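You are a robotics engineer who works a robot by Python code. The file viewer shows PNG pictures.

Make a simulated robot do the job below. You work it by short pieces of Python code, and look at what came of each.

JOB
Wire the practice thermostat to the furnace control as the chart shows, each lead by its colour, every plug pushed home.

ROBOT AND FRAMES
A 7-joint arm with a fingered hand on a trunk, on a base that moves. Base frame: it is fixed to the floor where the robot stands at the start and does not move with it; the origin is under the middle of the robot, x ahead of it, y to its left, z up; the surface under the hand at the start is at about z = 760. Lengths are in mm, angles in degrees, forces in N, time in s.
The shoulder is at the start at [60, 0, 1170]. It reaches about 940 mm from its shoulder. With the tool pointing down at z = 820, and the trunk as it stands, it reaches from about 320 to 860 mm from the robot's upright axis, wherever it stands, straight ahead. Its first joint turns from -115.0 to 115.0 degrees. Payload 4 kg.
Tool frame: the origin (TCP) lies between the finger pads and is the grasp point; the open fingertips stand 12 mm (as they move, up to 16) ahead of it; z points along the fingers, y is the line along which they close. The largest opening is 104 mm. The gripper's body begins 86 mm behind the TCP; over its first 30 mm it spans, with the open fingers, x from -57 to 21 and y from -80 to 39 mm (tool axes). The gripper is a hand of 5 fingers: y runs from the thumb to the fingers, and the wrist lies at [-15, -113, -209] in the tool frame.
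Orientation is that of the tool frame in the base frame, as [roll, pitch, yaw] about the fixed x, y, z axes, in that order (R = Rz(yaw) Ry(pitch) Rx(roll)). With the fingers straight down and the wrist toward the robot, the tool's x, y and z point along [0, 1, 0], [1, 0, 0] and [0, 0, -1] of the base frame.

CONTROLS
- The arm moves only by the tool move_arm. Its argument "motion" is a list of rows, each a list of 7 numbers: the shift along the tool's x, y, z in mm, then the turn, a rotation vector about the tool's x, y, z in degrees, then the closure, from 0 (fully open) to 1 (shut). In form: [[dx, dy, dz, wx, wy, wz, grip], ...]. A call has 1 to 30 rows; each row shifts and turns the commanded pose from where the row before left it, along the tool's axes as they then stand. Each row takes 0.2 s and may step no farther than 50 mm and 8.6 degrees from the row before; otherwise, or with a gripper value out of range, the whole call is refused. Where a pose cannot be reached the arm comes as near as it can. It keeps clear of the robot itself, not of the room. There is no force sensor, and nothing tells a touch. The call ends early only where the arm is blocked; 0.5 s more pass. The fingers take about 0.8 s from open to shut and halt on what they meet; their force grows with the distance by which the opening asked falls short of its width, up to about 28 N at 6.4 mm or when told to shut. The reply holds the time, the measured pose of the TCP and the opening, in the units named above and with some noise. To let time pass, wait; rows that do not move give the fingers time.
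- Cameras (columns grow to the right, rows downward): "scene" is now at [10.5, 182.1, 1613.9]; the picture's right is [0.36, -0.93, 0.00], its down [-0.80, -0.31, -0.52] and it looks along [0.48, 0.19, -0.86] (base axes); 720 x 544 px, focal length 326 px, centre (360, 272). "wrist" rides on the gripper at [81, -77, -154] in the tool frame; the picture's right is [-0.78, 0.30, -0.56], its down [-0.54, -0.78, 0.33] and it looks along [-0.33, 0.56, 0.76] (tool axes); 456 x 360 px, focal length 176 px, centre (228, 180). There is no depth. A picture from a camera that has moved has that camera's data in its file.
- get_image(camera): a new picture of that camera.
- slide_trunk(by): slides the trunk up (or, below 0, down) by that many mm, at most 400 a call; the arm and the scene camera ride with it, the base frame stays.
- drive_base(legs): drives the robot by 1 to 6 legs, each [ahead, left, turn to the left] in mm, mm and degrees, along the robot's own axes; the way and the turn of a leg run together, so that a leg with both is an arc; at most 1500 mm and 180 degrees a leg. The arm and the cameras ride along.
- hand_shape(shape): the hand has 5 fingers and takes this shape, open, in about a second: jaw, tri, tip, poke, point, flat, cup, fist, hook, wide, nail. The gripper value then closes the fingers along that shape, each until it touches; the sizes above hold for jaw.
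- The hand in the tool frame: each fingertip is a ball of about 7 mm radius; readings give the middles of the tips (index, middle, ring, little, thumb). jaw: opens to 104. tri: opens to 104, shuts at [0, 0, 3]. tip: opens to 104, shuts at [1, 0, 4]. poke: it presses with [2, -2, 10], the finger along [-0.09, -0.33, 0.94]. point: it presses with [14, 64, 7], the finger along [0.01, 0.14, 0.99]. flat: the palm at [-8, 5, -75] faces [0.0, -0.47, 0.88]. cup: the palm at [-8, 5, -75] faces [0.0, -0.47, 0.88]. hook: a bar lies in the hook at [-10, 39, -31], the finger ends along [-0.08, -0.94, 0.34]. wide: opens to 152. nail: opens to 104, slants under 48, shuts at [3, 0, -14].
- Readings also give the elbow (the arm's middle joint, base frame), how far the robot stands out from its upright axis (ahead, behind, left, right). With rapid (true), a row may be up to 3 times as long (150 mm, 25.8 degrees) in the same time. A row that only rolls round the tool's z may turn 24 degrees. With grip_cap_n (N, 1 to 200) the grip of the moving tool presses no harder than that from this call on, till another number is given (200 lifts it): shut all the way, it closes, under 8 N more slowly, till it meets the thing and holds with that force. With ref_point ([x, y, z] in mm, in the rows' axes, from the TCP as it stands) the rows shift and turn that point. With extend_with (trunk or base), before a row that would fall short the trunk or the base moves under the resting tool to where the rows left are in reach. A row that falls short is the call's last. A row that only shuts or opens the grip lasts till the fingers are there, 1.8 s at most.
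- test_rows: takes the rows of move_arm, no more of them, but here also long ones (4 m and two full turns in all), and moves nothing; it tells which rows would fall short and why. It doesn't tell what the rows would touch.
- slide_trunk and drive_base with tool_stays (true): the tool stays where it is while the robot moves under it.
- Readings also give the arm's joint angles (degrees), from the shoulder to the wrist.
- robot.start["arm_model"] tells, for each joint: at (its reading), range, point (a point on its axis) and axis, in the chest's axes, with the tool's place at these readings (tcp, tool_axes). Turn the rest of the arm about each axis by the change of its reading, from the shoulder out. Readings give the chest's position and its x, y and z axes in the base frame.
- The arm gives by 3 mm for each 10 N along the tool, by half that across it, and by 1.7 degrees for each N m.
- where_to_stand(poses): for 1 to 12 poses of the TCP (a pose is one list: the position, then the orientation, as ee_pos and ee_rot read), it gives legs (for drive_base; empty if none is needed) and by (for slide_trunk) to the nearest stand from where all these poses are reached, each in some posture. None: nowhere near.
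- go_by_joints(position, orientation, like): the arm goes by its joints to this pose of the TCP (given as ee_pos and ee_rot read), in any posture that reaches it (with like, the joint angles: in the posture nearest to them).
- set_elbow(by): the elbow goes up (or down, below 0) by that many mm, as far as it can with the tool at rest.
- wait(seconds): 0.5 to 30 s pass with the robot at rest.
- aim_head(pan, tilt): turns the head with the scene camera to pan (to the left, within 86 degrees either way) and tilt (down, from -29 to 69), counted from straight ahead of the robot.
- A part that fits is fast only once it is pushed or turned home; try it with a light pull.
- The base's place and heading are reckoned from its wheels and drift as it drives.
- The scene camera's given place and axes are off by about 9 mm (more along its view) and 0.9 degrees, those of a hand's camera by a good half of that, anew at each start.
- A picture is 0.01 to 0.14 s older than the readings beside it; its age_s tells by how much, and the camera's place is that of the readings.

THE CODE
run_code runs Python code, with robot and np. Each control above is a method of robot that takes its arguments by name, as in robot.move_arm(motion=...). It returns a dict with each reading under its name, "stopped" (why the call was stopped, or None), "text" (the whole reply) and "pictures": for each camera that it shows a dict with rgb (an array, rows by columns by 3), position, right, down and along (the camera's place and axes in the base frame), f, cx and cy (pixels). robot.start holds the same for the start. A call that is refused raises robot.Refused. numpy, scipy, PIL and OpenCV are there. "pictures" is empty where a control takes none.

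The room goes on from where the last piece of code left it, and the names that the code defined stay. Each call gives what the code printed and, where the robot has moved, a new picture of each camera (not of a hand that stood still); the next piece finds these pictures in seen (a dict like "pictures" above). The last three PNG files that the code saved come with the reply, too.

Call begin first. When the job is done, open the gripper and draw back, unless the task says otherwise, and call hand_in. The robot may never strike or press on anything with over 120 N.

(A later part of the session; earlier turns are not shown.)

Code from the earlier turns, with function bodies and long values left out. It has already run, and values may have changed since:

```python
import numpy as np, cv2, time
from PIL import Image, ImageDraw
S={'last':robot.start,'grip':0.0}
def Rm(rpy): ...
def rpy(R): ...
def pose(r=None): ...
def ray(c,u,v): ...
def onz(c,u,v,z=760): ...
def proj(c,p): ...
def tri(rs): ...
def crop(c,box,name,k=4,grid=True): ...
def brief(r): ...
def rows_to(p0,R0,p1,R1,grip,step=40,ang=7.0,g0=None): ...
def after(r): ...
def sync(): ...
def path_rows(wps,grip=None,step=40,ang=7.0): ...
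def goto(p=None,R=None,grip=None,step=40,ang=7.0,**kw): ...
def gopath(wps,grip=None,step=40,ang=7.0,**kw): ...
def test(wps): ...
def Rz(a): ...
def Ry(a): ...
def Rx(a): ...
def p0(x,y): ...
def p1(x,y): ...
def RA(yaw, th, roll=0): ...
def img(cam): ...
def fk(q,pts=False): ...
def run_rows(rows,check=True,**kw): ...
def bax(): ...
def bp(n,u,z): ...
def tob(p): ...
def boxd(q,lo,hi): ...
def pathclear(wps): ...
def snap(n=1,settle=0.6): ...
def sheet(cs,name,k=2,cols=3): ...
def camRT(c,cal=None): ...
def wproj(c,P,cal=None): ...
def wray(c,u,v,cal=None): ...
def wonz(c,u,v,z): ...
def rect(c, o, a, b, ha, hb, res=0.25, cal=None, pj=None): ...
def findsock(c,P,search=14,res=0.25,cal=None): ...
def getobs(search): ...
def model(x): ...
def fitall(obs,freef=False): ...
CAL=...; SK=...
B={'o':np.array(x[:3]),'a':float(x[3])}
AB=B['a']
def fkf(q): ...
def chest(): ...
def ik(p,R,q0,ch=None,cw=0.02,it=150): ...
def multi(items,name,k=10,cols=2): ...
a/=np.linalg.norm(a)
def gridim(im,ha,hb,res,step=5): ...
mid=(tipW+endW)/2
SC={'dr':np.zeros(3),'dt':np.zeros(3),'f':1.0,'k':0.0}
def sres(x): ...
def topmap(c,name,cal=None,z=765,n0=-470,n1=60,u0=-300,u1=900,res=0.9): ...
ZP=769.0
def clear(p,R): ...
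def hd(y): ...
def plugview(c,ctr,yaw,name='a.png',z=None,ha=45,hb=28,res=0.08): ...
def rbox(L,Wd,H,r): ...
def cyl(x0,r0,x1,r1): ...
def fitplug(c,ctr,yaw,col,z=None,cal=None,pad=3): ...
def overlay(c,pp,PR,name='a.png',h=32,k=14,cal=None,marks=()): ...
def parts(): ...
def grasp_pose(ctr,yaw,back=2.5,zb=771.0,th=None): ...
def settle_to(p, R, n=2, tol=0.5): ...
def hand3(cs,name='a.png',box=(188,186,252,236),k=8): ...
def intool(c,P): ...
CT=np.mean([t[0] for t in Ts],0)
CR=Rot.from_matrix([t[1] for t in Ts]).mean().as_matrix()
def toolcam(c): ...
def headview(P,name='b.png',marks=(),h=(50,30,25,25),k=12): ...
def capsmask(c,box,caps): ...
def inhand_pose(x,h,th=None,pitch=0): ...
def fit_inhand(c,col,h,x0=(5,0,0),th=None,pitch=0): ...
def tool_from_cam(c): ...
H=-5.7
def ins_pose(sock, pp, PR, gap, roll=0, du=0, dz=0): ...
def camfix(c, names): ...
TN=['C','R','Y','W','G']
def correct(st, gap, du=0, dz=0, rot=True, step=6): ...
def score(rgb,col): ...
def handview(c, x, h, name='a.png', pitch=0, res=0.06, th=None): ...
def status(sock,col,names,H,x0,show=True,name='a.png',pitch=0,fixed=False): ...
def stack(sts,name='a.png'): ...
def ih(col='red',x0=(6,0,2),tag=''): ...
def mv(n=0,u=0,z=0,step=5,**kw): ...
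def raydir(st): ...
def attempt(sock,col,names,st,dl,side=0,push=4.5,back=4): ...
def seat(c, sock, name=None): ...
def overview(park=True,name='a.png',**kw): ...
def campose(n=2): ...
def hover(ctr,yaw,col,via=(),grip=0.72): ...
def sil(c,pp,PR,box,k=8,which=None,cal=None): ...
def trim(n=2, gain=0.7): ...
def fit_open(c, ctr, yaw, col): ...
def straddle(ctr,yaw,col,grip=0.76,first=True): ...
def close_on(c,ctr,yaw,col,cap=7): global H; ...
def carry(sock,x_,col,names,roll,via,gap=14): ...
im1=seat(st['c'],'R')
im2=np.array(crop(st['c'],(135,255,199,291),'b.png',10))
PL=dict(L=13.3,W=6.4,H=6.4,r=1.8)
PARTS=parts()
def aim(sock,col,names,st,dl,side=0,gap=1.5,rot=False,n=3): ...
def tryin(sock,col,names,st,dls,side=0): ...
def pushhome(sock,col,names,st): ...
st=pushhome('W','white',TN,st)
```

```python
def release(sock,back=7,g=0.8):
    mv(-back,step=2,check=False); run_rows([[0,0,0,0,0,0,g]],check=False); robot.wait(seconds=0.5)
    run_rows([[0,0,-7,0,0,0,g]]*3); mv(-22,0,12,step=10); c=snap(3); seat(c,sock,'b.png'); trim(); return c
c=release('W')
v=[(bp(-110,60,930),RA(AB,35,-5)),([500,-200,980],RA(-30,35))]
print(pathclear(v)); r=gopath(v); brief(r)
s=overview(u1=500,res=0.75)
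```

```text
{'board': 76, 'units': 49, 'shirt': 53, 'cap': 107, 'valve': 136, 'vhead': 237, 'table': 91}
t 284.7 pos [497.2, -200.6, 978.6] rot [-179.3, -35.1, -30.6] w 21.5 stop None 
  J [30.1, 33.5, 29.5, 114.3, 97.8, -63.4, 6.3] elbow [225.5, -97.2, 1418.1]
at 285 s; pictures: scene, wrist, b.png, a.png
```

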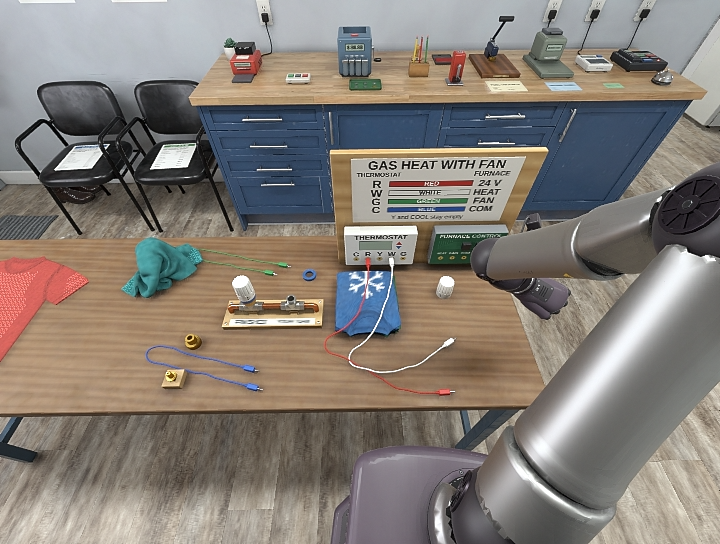

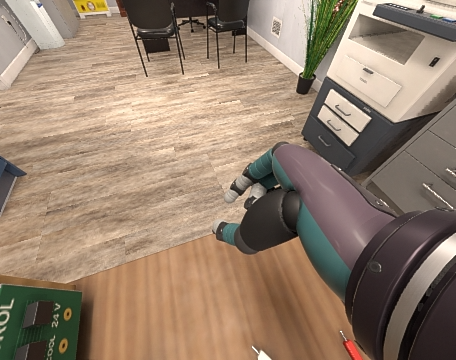

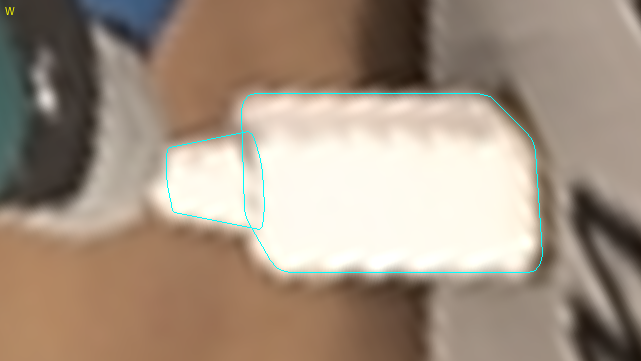

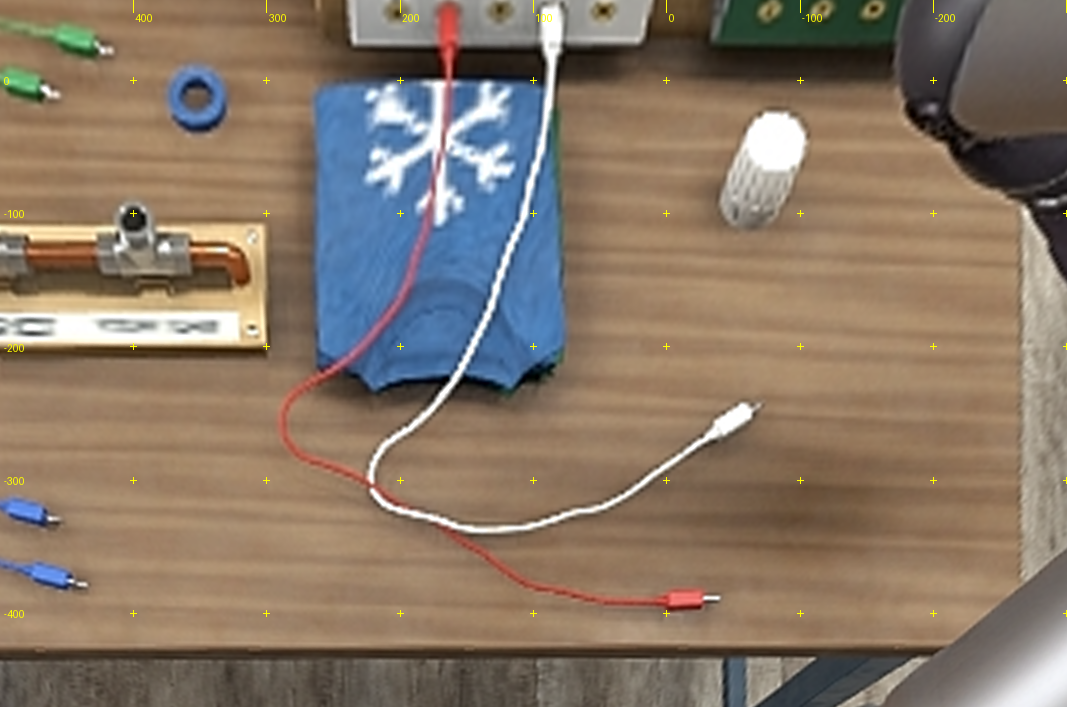

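```python
S['which']=(3,1)
c,ctr,yaw=hover(mid-a*2.7,-51,'white'); trim()
c,ctr,yaw=straddle(ctr,yaw,'white'); brief(S['last'])
```

```text
{'board': 207, 'units': 185, 'shirt': 44, 'cap': 136, 'valve': 139, 'vhead': 294, 'table': 21}
every row is in reach
plug [471.47 -34.64 769.  ] [-257.26  -45.63  769.  ] -49.3 0.92
plug [471.65 -36.32 769.  ] -49.4 0.92 hand off [0.01 0.42 0.39]
t 290.1 pos [467.4, -30.8, 780.0] rot [-180.0, -35.0, -49.4] w 25.6 stop None 
  J [2.5, 69.6, 27.5, 96.2, 109.4, -78.5, 42.0] elbow [388.6, -14.7, 1248.7]
at 290 s; pictures: scene, wrist, a.png
```

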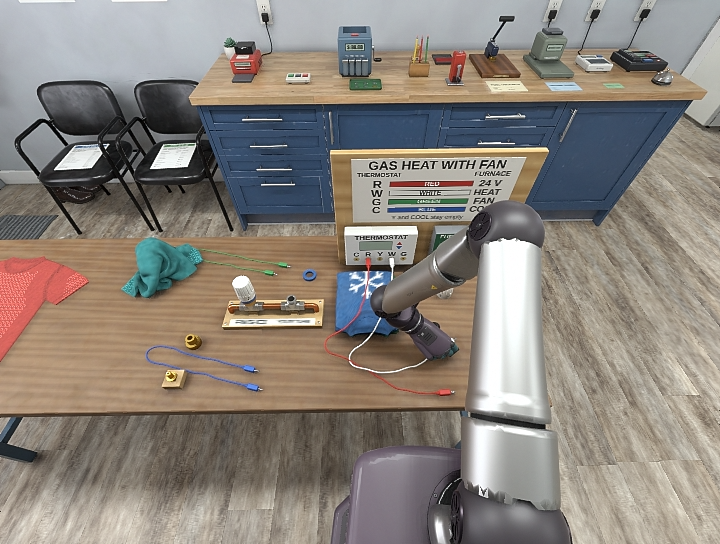

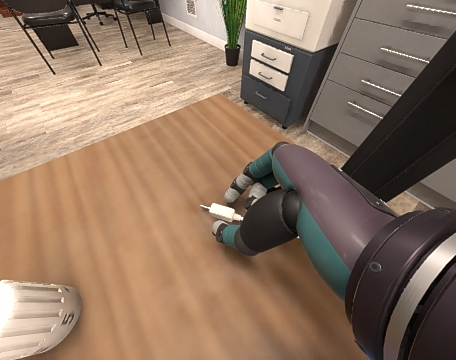

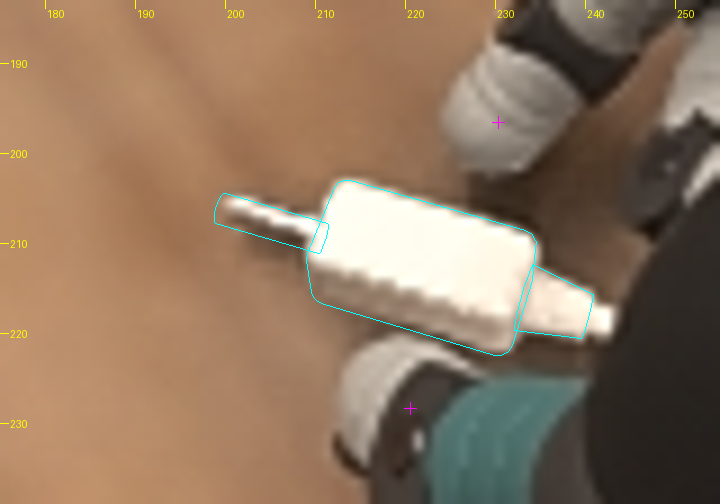

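```python
x_=close_on(c,ctr,yaw,'white'); import shutil; shutil.copy('a.png','b.png')
assert S['last']['width']>5 and abs(x_[2])<8
FN=['HEAT','FAN','COM','COOL','24V']
S['which']=(0,1)
st=carry('HEAT',x_,'white',FN+['G'],-12,[(bp(-230,-20,880),RA(-25,35)),(bp(-130,-10,885),RA(0,35,-10))],gap=10)
```

```text
z [773.9 774.3 773.6] H -4.96 closed [3.98 2.04 1.48] 0.96 w 11.3 [0.9 9.3 3.8] [  0.1 -12.7   2.6]
lifted [4.08 2.09 1.07] 0.97 w 11.3 [0.9 9.3 3.8] [  0.1 -12.7   2.6]
{'board': 57, 'units': 30, 'shirt': 75, 'cap': 12, 'valve': 172, 'vhead': 323, 'table': 44} every row is in reach
t 302.6 pos [687.3, -21.7, 830.5] rot [165.5, -34.5, 13.5] w 9.5 stop None 
  J [1.9, 67.5, 20.7, 85.1, 72.3, -64.6, 2.9] elbow [381.9, -12.6, 1256.2]
inhand [4.58 1.72 1.09] 0.91 fix [-1.53  0.27 -0.8 ] 4 | tip n,u,z [-9.26 -1.3   0.23] axis [-0.28  0.06] | w 9.5 cmd-meas [-1.72  1.2  -0.91]
at 303 s; pictures: scene, wrist, b.png, a.png
```

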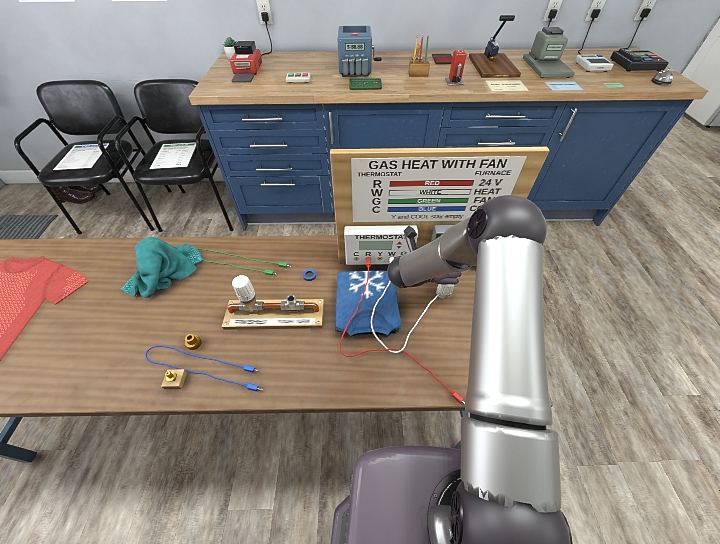

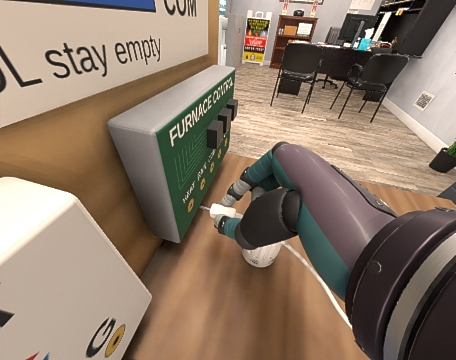

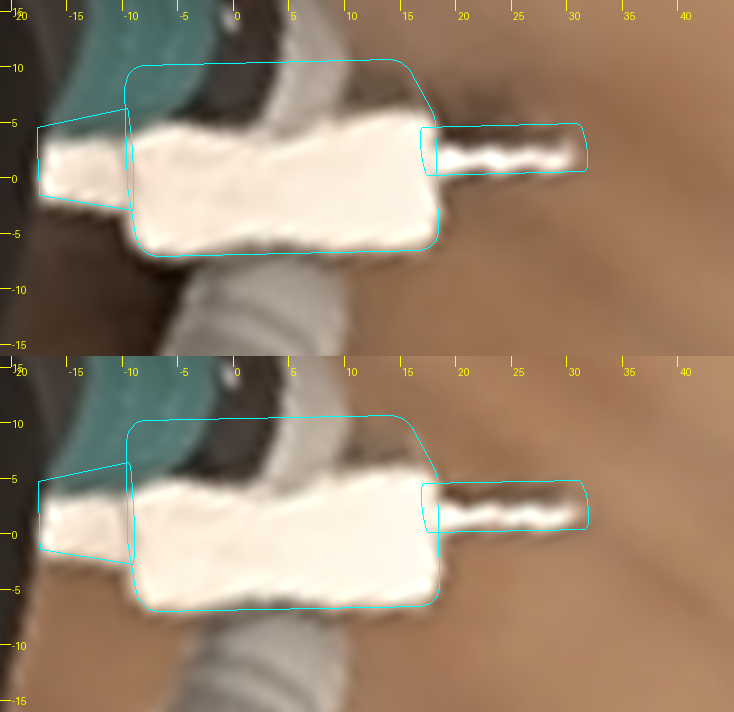

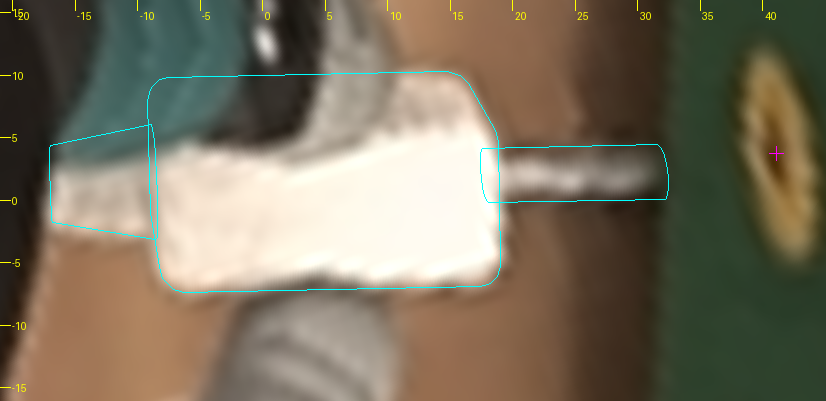

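```python
FG=FN+['G']
st=aim('HEAT','white',FG,st,1.0,gap=6,rot=True,n=1)
st=tryin('HEAT','white',FG,st,[1.0,2.4,-0.4])
```

```text
inhand [4.75 1.55 0.13] 0.93 fix [ 0.19  0.29 -0.17] 3 | tip n,u,z [-5.38 -0.09  1.14] axis [-0.65  0.24] | w 10.0 cmd-meas [-0.47  1.27 -0.47]
inhand [4.75 1.55 0.13] 0.93 fix [-0.95 -1.38 -0.92] 3 | tip n,u,z [-1.76  0.21  1.4 ] axis [-0.7   0.29] | w 10.0 cmd-meas [-2.03  0.09 -1.79]
inhand [4.69 1.54 1.15] 0.9 fix [ 0.3  -0.94 -0.68] 3 | tip n,u,z [-2.04  1.32  0.66] axis [0.23 0.03] | w 8.5 cmd-meas [-0.76  0.09 -1.52]
inhand [4.69 1.54 1.14] 0.9 fix [ 0.47  0.34 -0.66] 3 | tip n,u,z [-1.9   0.62  0.62] axis [0.3 0.1] | w 8.5 cmd-meas [-0.53  1.33 -1.28]
inhand [3.37 1.27 2.1 ] 0.88 fix [ 0.55 -0.42  0.11] 3 | tip n,u,z [-0.56  0.63  0.37] axis [ 1.05 -0.27] | w 9.5 cmd-meas [ 1.88  0.66 -0.39]
== try 1.0 depth -0.56
inhand [ 4.55  1.65 -1.75] 0.92 fix [ 0.05 -1.    0.78] 3 | tip n,u,z [-2.72 -0.78  1.04] axis [-2.6   0.71] | w 9.5 cmd-meas [-0.86  0.18  0.01]
inhand [ 4.55  1.65 -1.75] 0.92 fix [ 0.81  0.6  -0.21] 3 | tip n,u,z [-2.8   1.31  1.3 ] axis [-2.59  0.63] | w 9.5 cmd-meas [ 0.88  1.79 -0.39]
inhand [4.34 1.59 0.09] 0.91 fix [-0.16 -0.25 -1.09] 3 | tip n,u,z [-2.08  2.32  1.38] axis [-0.82  0.22] | w 9.5 cmd-meas [-0.29  0.96 -0.91]
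inhand [4.34 1.59 0.09] 0.91 fix [-0.26 -0.27 -0.76] 3 | tip n,u,z [-2.33  1.83  1.92] axis [-0.82  0.22] | w 9.5 cmd-meas [-0.06  0.54 -0.55]
inhand [3.92 1.44 0.2 ] 0.91 fix [0.54 0.32 0.01] 3 | tip n,u,z [2.45 1.56 2.73] axis [-0.58  0.2 ] | w 9.9 cmd-meas [ 1.13  1.28 -0.58]
== try 2.4 depth 2.45
at 316 s; pictures: scene, wrist, a.png
```

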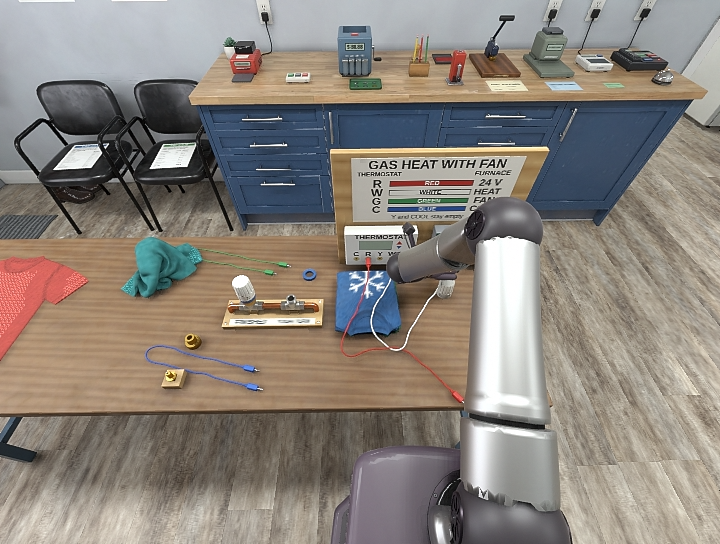

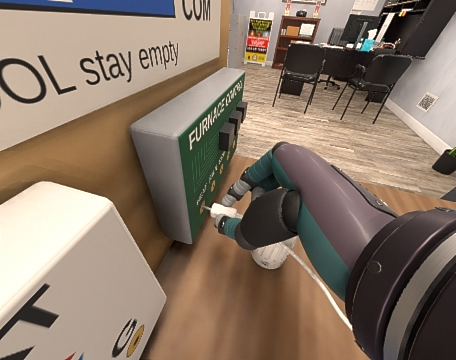

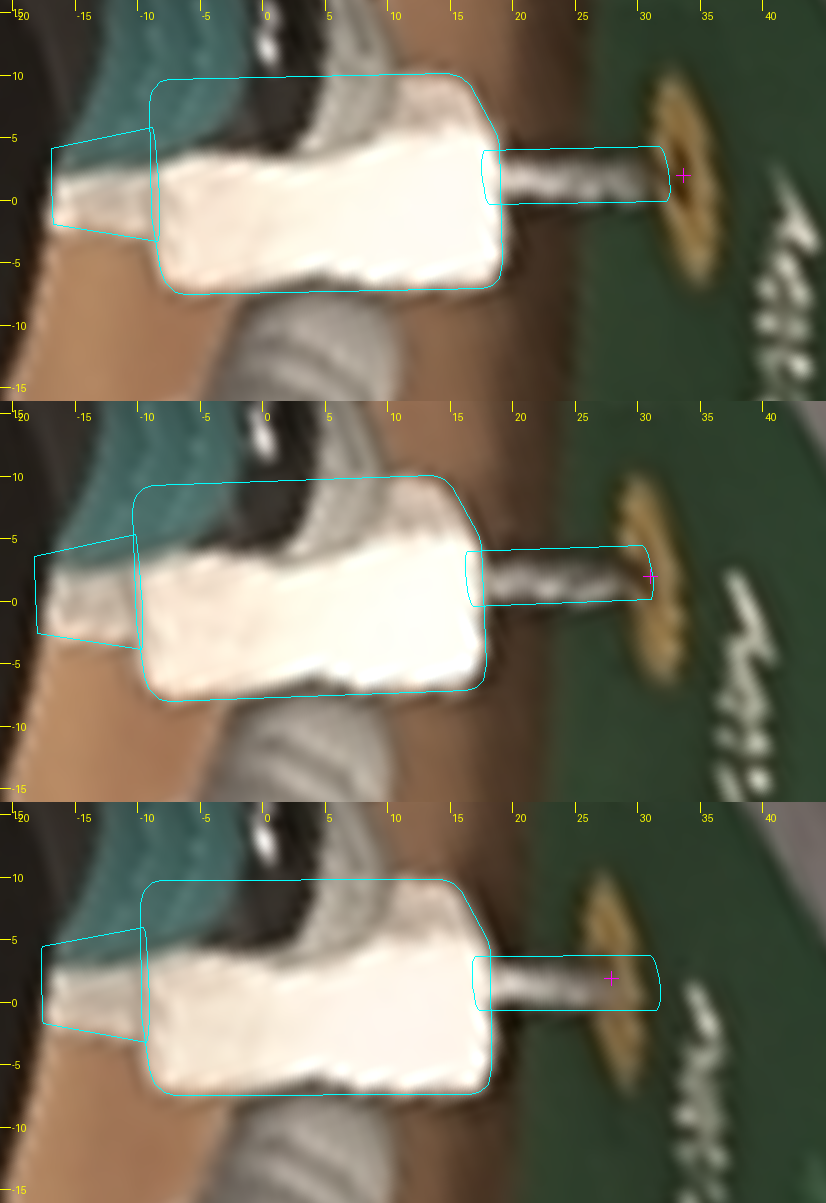

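```python
st=pushhome('HEAT','white',FG,st)
```

```text
inhand [3.58 1.01 2.45] 0.9 fix [-0.4  -0.28 -1.38] 3 | tip n,u,z [3.29 1.65 2.1 ] axis [ 1.44 -0.18] | w 10.5 cmd-meas [ 0.93  1.23 -1.43]
inhand [3.26 1.11 0.9 ] 0.9 fix [-0.12  0.74 -0.16] 3 | tip n,u,z [7.03 1.51 2.91] axis [ 0.11 -0.03] | w 8.5 cmd-meas [ 1.27  1.83 -0.98]
inhand [2.74 1.02 2.07] 0.9 fix [ 0.27  1.53 -0.28] 2 | tip n,u,z [8.54 1.82 3.  ] axis [ 1.12 -0.28] | w 8.4 cmd-meas [ 3.71  2.64 -1.29]
inhand [2.45 1.04 1.73] 0.92 fix [0. 0. 0.] 0 | tip n,u,z [13.65  0.63  3.63] axis [ 0.89 -0.05] | w 7.7 cmd-meas [ 1.9   2.27 -1.53]
inhand [1.88 0.97 0.52] 0.92 fix [0. 0. 0.] 0 | tip n,u,z [13.82 -0.45  2.72] axis [-0.48  0.01] | w 7.8 cmd-meas [ 3.64  2.64 -0.58]
inhand [ 1.53  0.9  -0.11] 0.91 fix [0. 0. 0.] 0 | tip n,u,z [12.05  0.27  2.57] axis [-1.11 -0.22] | w 8.0 cmd-meas [ 7.57  1.56 -0.53]
at 327 s; pictures: scene, wrist, a.png
```

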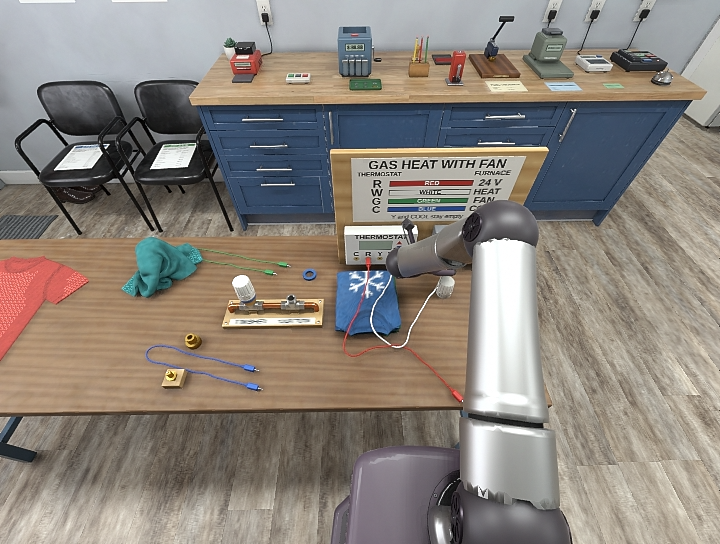

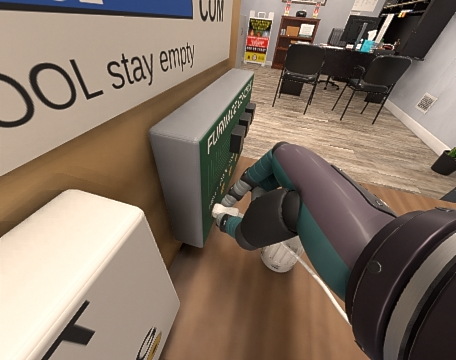

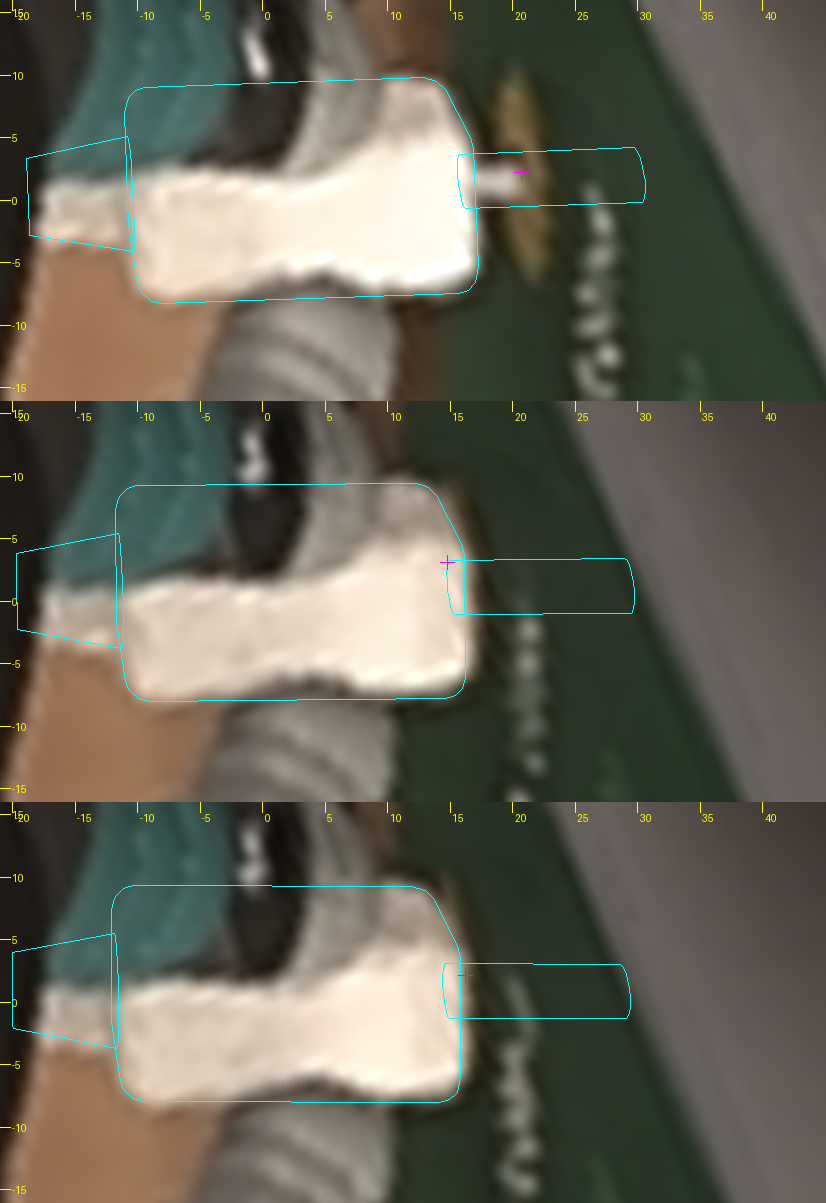

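```python
c=release('HEAT')
v=[(bp(-110,-80,930),RA(AB,35,-5)),([480,-300,1000],RA(-40,35))]
print(pathclear(v)); r=gopath(v); brief(r)
s=overview(u1=500,res=0.75)
```

```text
{'board': 75, 'units': 48, 'shirt': 112, 'cap': 38, 'valve': 222, 'vhead': 369, 'table': 92}
t 335.7 pos [481.1, -301.0, 999.0] rot [-179.9, -35.0, -40.3] w 19.6 stop None 
  J [34.9, 32.5, 21.0, 107.6, 103.1, -60.1, -2.2] elbow [212.8, -107.0, 1419.7]
at 336 s; pictures: scene, wrist, b.png, a.png
```

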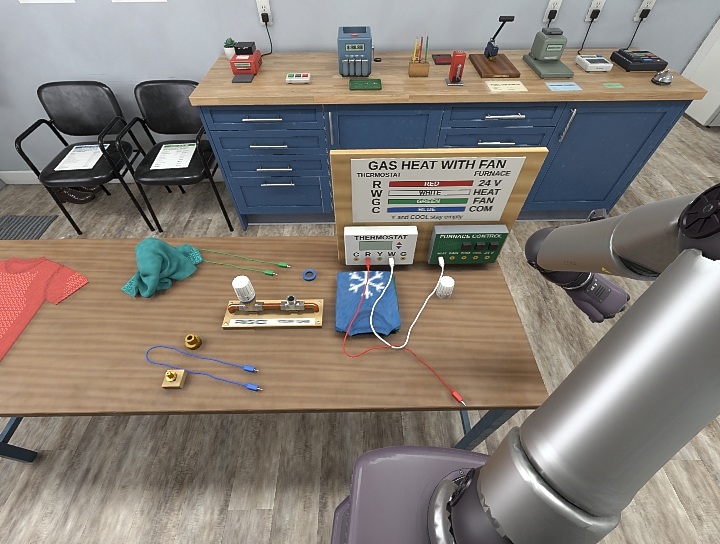

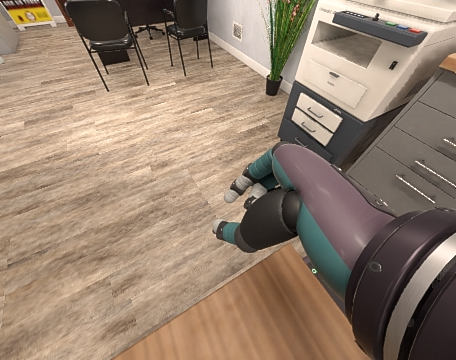

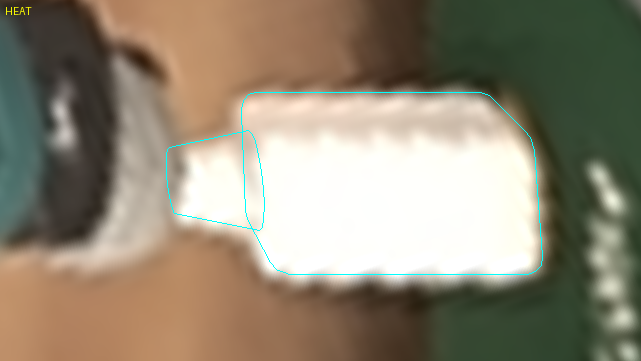

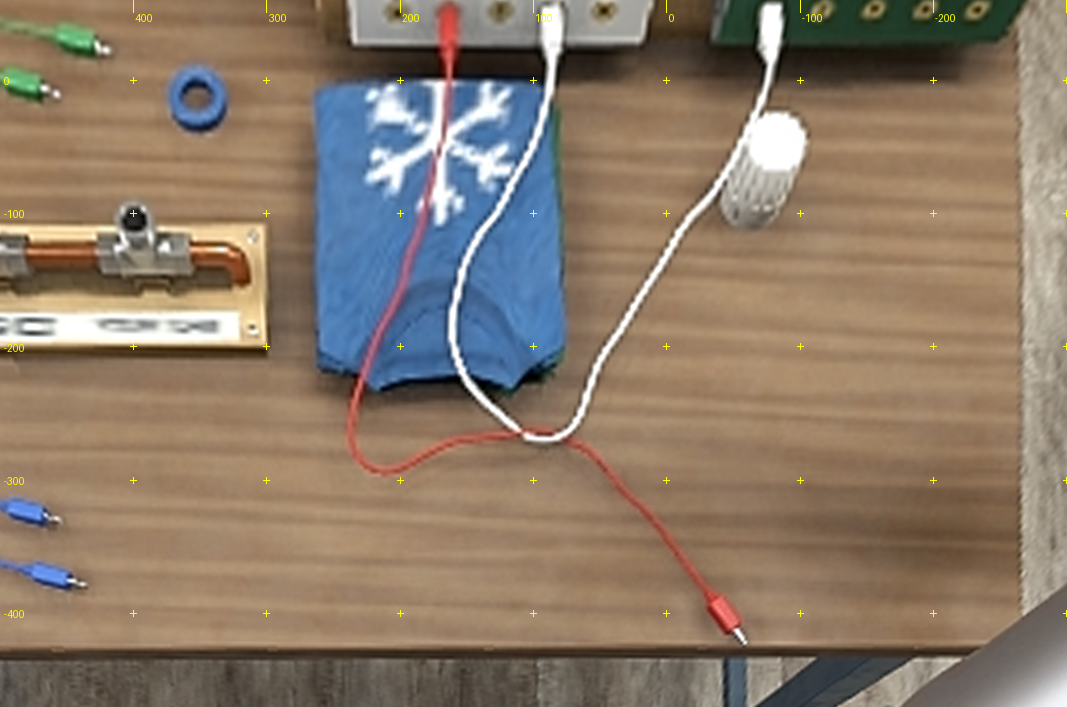

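```python
ctr=bp(-399,-42,ZP); yaw=AB-144
gp,gR=grasp_pose(ctr,yaw)
for q0 in ([20,60,50,100,140,-90,80],[40,70,70,100,120,-100,100]):
    q,e,m=ik(gp,gR,q0); print(q.round(),round(e,1),round(m))
    q,e,m=ik(gp+[0,0,80],gR,q); print(q.round(),round(e,1),round(m))
hp=gp+[0,0,22]-hd(yaw)*28+hd(yaw+90)*8
v=[([400,-100,920],RA(-90,35)),(hp+[0,0,50],gR),(hp,gR),(gp,gR),(gp+[0,0,80],gR),(bp(-280,-130,870),RA(-70,35)),(bp(-130,-200,870),RA(0,35,-5))]
print(test(v)['text']); print(pathclear(v))
```

```text
[ 46.  90.  58.  92. 128. -90.  94.] 0.0 25
[ 48.  81.  63.  98. 135. -94.  96.] 0.0 21
[ 46.  90.  58.  92. 128. -90.  94.] 0.0 25
[ 48.  81.  63.  98. 135. -94.  96.] 0.0 21
every row is in reach
fingertips at the last pose, as now bent (base frame): [[618.0, -191.0, 868.0], [582.0, -166.0, 903.0], [563.0, -163.0, 901.0], [550.0, -162.0, 899.0], [617.0, -155.0, 866.0]]
{'board': 139, 'units': 117, 'shirt': 77, 'cap': 94, 'valve': 261, 'vhead': 432, 'table': -1}
at 336 s; pictures: scene, wrist
```

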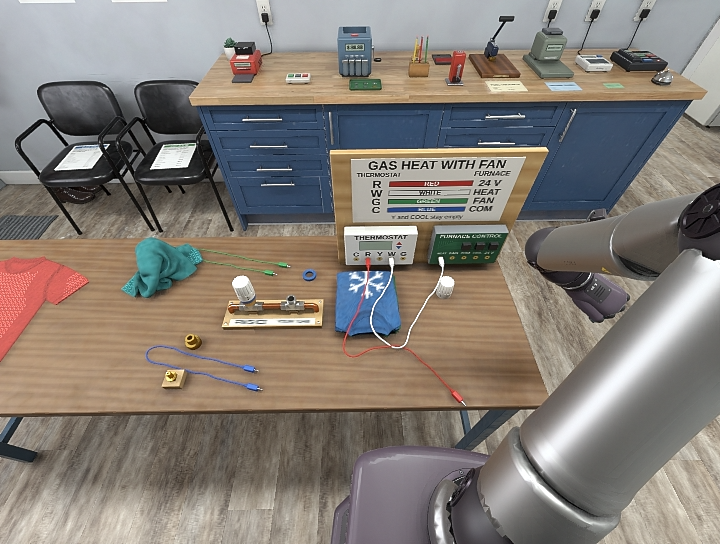

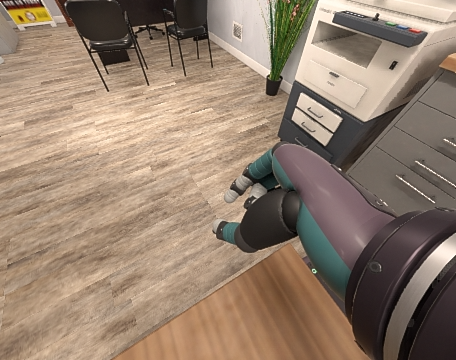

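```python
S['which']=(0,1)
r=goto([400,-100,920],RA(-90,35)); brief(r)
r=after(robot.set_elbow(by=-70)); brief(r); trim()
c,ctr,yaw=hover(ctr,yaw,'red'); trim(); brief(S['last'])
c,ctr,yaw=straddle(ctr,yaw,'red'); brief(S['last'])
```

```text
t 338.0 pos [399.9, -99.7, 921.0] rot [-180.0, -34.7, -90.0] w 19.6 stop None 
  J [14.9, 48.5, 24.9, 99.1, 141.8, -87.5, 42.2] elbow [314.1, -68.1, 1357.0]
t 339.3 pos [399.9, -103.4, 919.7] rot [179.9, -34.6, -90.0] w 19.6 stop None 
  J [34.6, 62.1, 54.4, 99.0, 125.0, -102.8, 56.5] elbow [317.0, -174.3, 1289.0]
{'board': 159, 'units': 141, 'shirt': 77, 'cap': 109, 'valve': 261, 'vhead': 454, 'table': 21}
every row is in reach
plug [327.61 -46.54 769.  ] [-401.53  -40.83  769.  ] -137.4 0.93
t 343.3 pos [360.2, -29.7, 793.0] rot [-179.9, -35.3, -137.3] w 26.0 stop None 
  J [34.8, 78.7, 45.9, 88.4, 143.9, -84.2, 85.4] elbow [340.5, -195.8, 1195.8]
plug [328.1  -48.17 769.  ] -137.0 0.96 hand off [ 0.86 -0.08  0.48]
t 346.0 pos [330.6, -41.8, 780.8] rot [-179.9, -35.3, -137.3] w 24.2 stop None 
  J [37.5, 78.7, 44.0, 93.0, 142.1, -80.5, 85.1] elbow [333.9, -208.3, 1193.7]
at 346 s; pictures: scene, wrist, a.png
```

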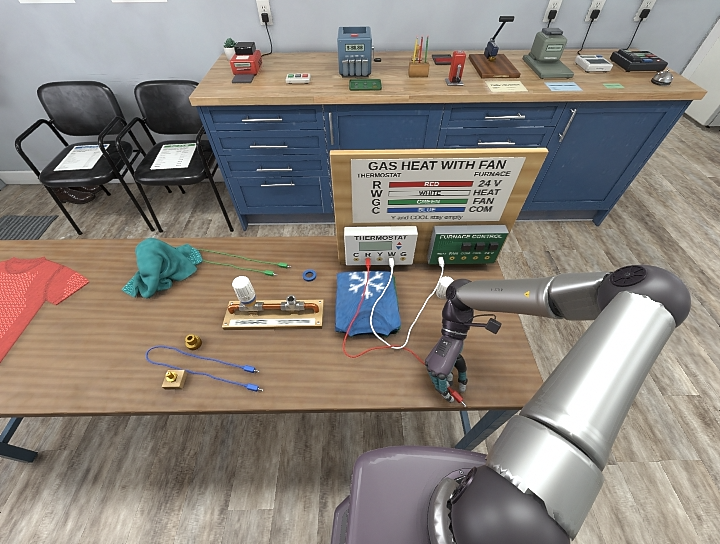

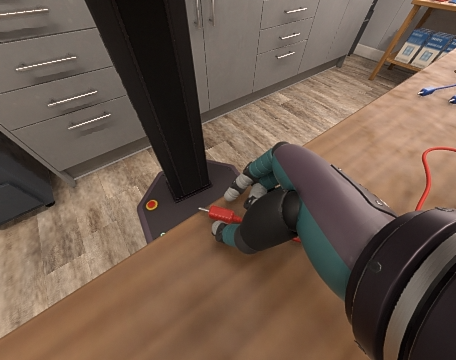

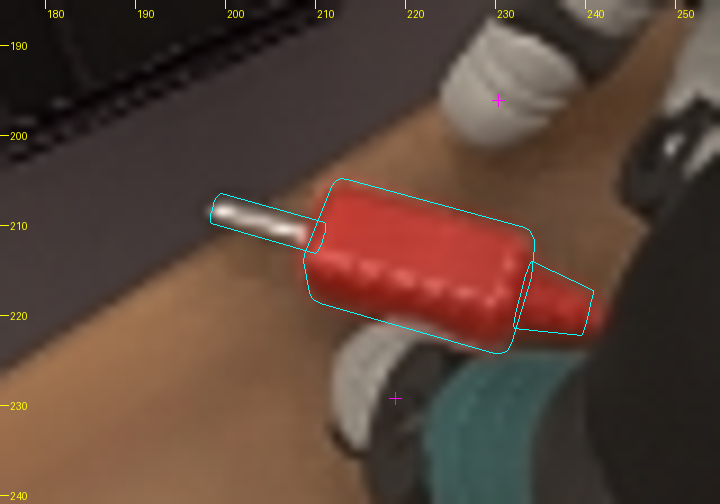

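```python
x_=close_on(c,ctr,yaw,'red'); shutil.copy('a.png','b.png')
assert S['last']['width']>5 and abs(x_[2])<8
st=carry('24V',x_,'red',FN,-15,[(bp(-310,-130,860),RA(-75,35)),(bp(-170,-200,865),RA(-5,35,-10))],gap=12)
```

```text
z [772.8 773.8 773.3] H -4.31 closed [4.03 0.52 4.34] 0.96 w 7.9 [ 1.1 10.9  3.6] [ -0.2 -11.5   2.9]
lifted [4.52 0.36 2.32] 0.95 w 7.9 [ 1.1 10.9  3.6] [ -0.2 -11.5   2.9]
{'board': 59, 'units': 32, 'shirt': 113, 'cap': 55, 'valve': 274, 'vhead': 431, 'table': 37} every row is in reach
t 362.4 pos [699.6, -163.3, 829.8] rot [161.7, -34.3, 15.0] w 7.7 stop None 
  J [23.3, 72.0, 30.0, 83.7, 53.7, -64.6, -3.3] elbow [365.7, -129.6, 1233.7]
inhand [4.37 0.86 0.89] 0.93 fix [-0.24 -0.17 -0.38] 4 | tip n,u,z [-12.6    1.06   0.78] axis [-1.2   0.49] | w 7.7 cmd-meas [ 0.22 -1.27 -1.06]
at 363 s; pictures: scene, wrist, b.png, a.png
```

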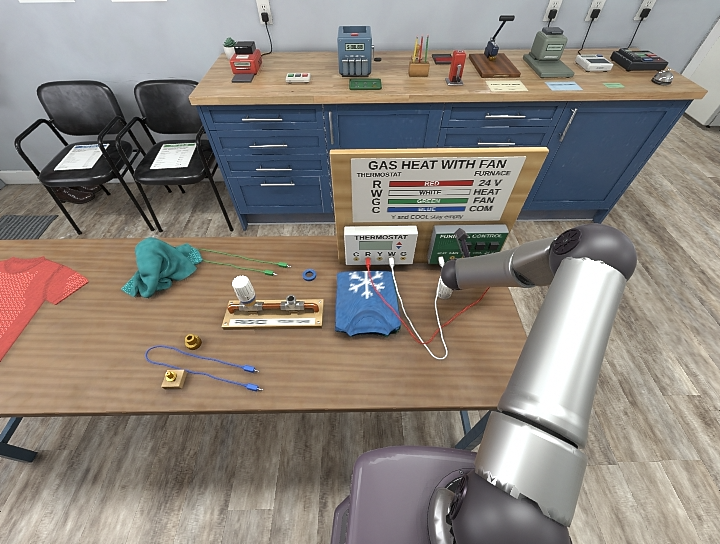

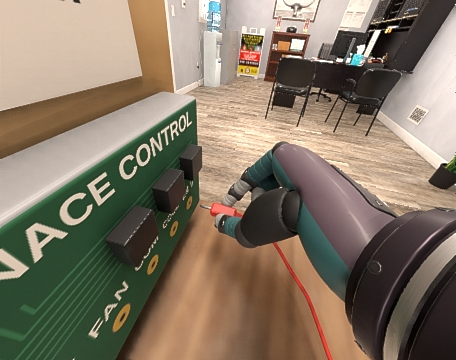

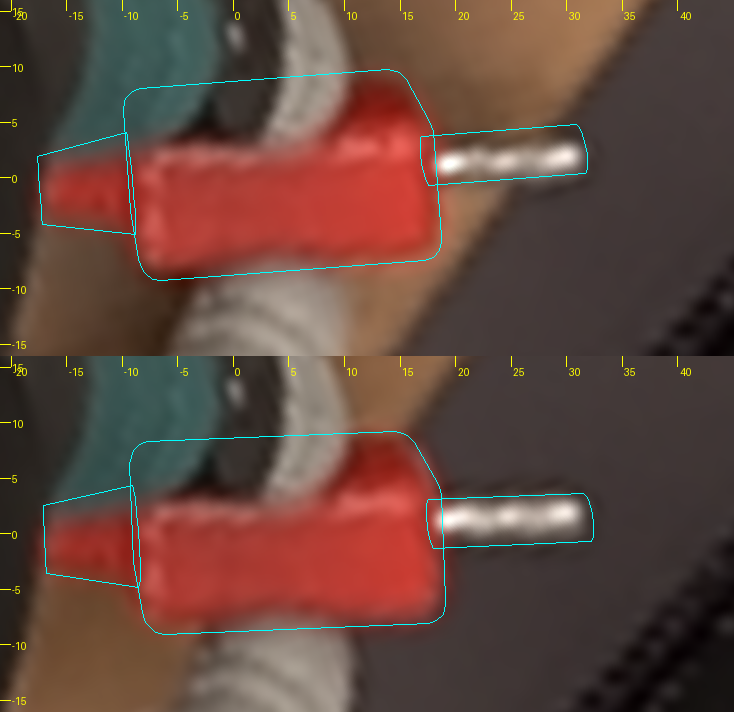

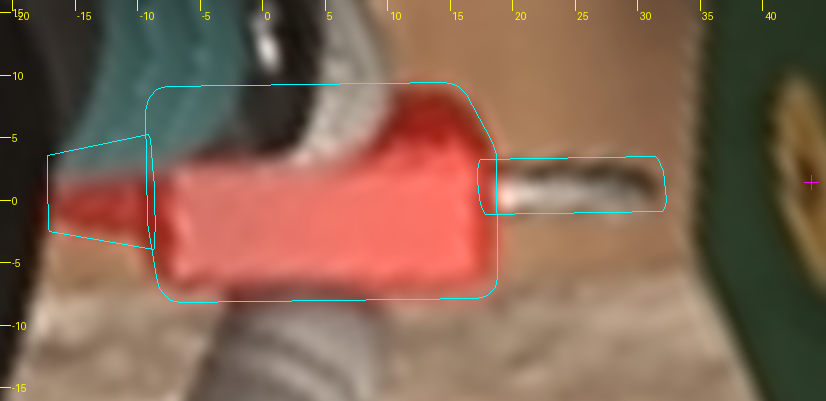

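```python
st=aim('24V','red',FN,st,1.7,gap=6,rot=True,n=1)
st=tryin('24V','red',FN,st,[1.7,3.1,0.3])
```

```text
inhand [4.35 0.88 0.71] 0.93 fix [-0.57  1.3  -0.68] 4 | tip n,u,z [-6.12  0.73  1.07] axis [-0.4   0.06] | w 7.7 cmd-meas [ 0.16  0.38 -1.09]
inhand [4.35 0.89 0.72] 0.93 fix [ 0.64  0.91 -0.63] 4 | tip n,u,z [-2.14  1.84  1.93] axis [-0.27  0.13] | w 7.7 cmd-meas [ 1.47 -0.82 -1.61]
inhand [4.35 0.89 0.71] 0.93 fix [ 0.29  0.74 -0.6 ] 4 | tip n,u,z [-2.41  0.96  1.53] axis [-0.25  0.19] | w 7.7 cmd-meas [ 1.52 -0.81 -1.77]
inhand [4.   0.9  1.94] 0.94 fix [ 0.01  1.46 -0.82] 4 | tip n,u,z [3.16 1.26 0.97] axis [ 0.99 -0.06] | w 7.7 cmd-meas [ 1.01  0.24 -1.55]
== try 1.7 depth 3.16
at 369 s; pictures: scene, wrist, a.png
```

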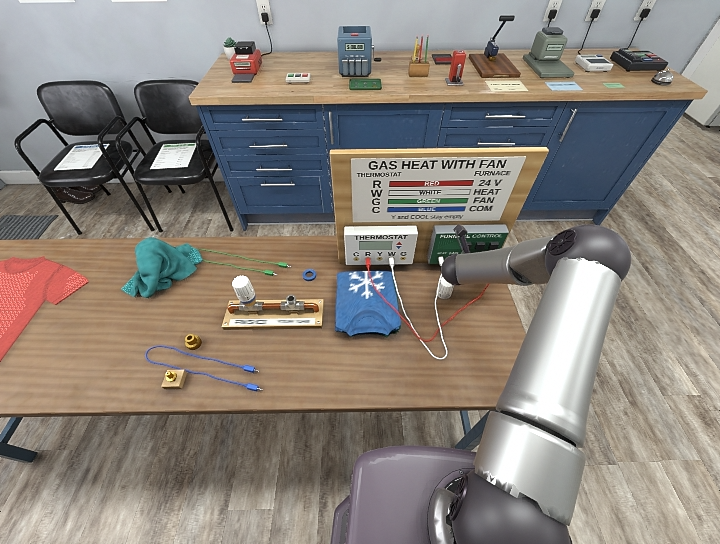

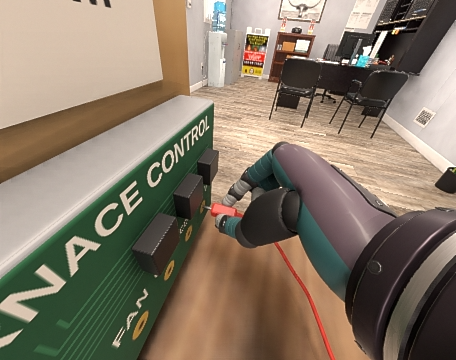

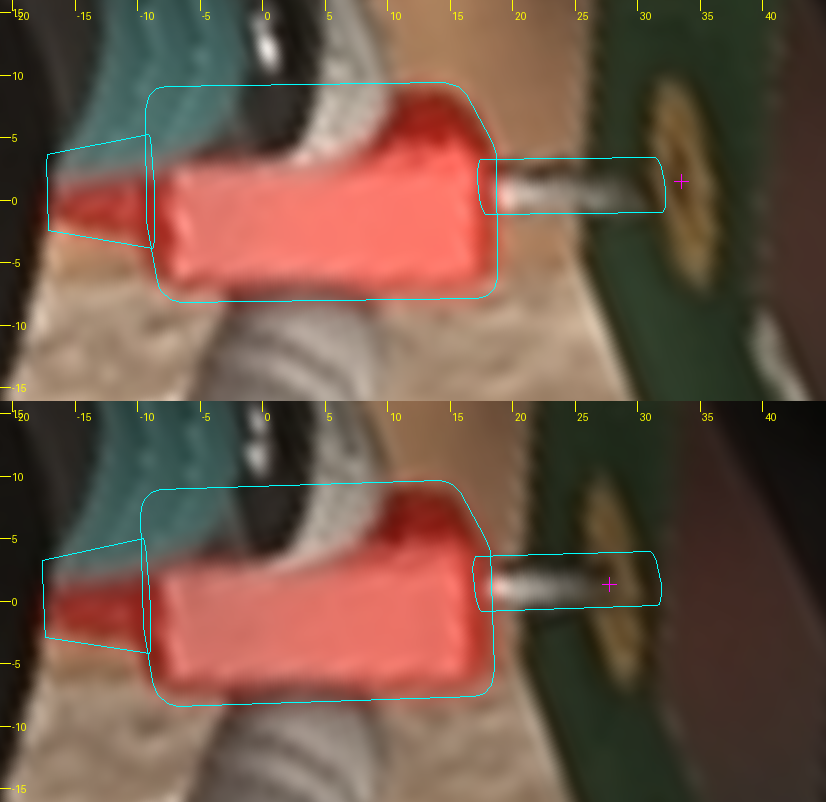

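```python
st=pushhome('24V','red',FN,st)
```

```text
inhand [4.64 1.   4.97] 0.9 fix [-1.02  0.44 -1.23] 3 | tip n,u,z [5.34 2.03 0.69] axis [ 3.81 -0.87] | w 8.0 cmd-meas [ 0.26 -0.   -2.09]
inhand [3.66 0.56 5.02] 0.97 fix [ 0.49 -0.53 -0.43] 3 | tip n,u,z [6.52 1.44 0.47] axis [ 3.75 -1.04] | w 7.8 cmd-meas [ 3.48 -0.98 -1.06]
inhand [3.33 0.44 1.86] 0.96 fix [-0.04 -0.17 -0.77] 3 | tip n,u,z [9.33 0.6  0.45] axis [ 0.63 -0.23] | w 7.8 cmd-meas [ 3.91 -1.34 -0.96]
inhand [3.41 0.63 0.67] 0.87 fix [-1.03  0.96  0.16] 2 | tip n,u,z [13.07  0.74  1.45] axis [-0.3   0.06] | w 7.4 cmd-meas [ 3.41 -0.49 -0.95]
inhand [2.38 0.97 1.92] 0.92 fix [ 0.62  0.76 -0.18] 2 | tip n,u,z [12.94  1.67  2.13] axis [ 0.88 -0.45] | w 7.4 cmd-meas [ 6.61 -0.89 -2.3 ]
inhand [0.15 0.92 1.24] 0.91 fix [-0.1   0.5  -0.06] 1 | tip n,u,z [12.59  1.3   2.61] axis [ 0.15 -0.25] | w 6.7 cmd-meas [ 5.83 -1.05 -2.55]
at 380 s; pictures: scene, wrist, a.png
```

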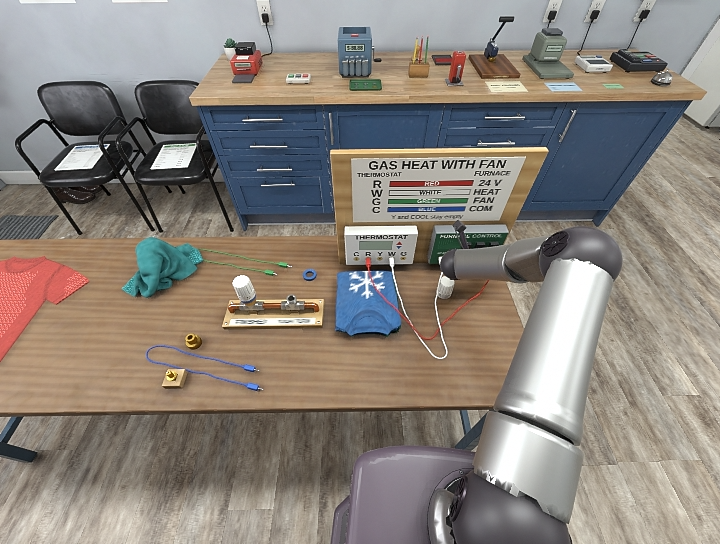

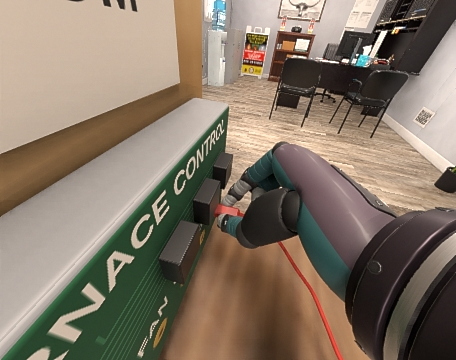

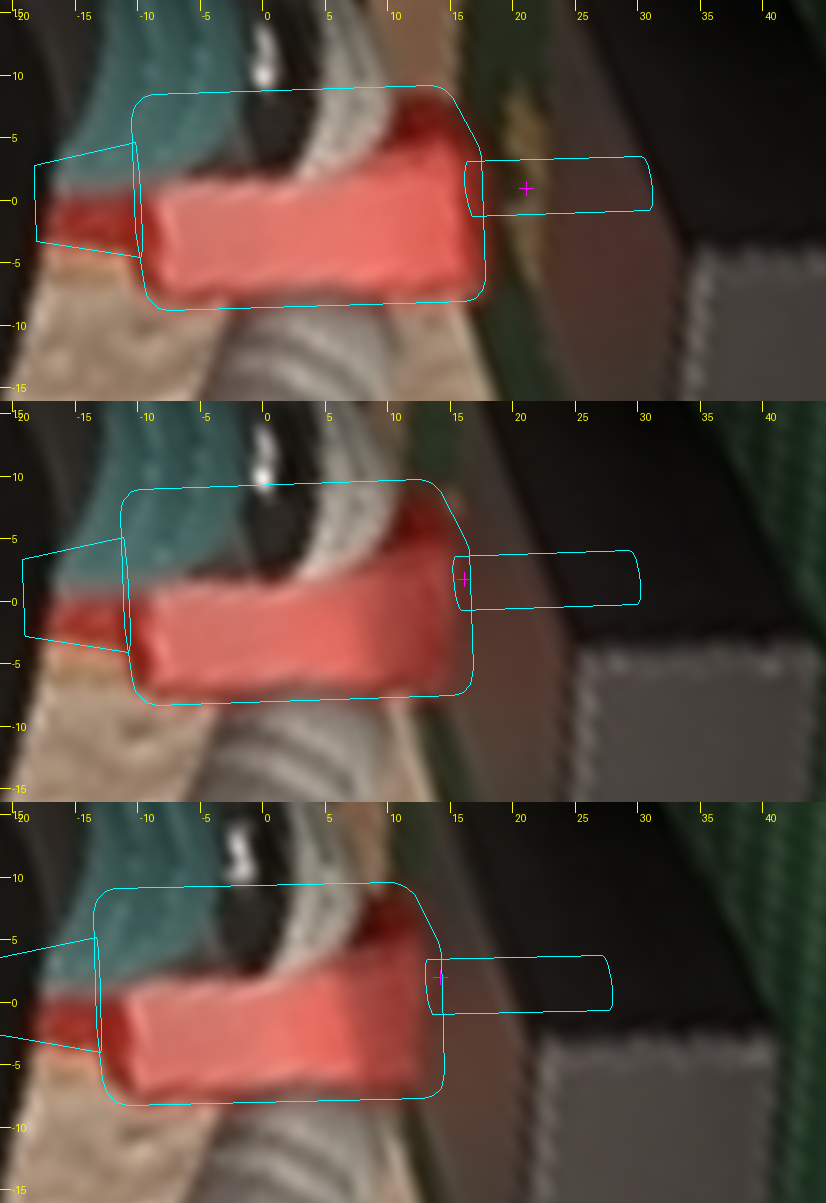

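```python
c=release('24V',back=6.5)
r=gopath([(bp(-75,-215,885),RA(AB+10,35,-30))],step=15); c=snap(3)
Image.fromarray(np.hstack([seat(c,'24V'),seat(c,'HEAT')])).save('b.png')
v=[(bp(-150,-180,960),RA(AB,35,-5)),([500,-250,1050],RA(-20,30))]
print(pathclear(v)); r=gopath(v); brief(r)
s=overview(u1=900,res=0.9)
import pickle
pickle.dump(dict(CAL=CAL,SC=SC,B=B,SK=SK,CT=CT,CR=CR),open('cal.pkl','wb'))
```

```text
{'board': 98, 'units': 71, 'shirt': 176, 'cap': 99, 'valve': 336, 'vhead': 508, 'table': 111}
t 390.6 pos [503.6, -250.5, 1048.1] rot [179.9, -29.8, -20.1] w 21.7 stop None 
  J [49.3, 25.1, 40.7, 110.9, 101.8, -56.9, -22.3] elbow [157.0, -111.6, 1441.1]
at 391 s; pictures: scene, wrist, b.png, a.png
```

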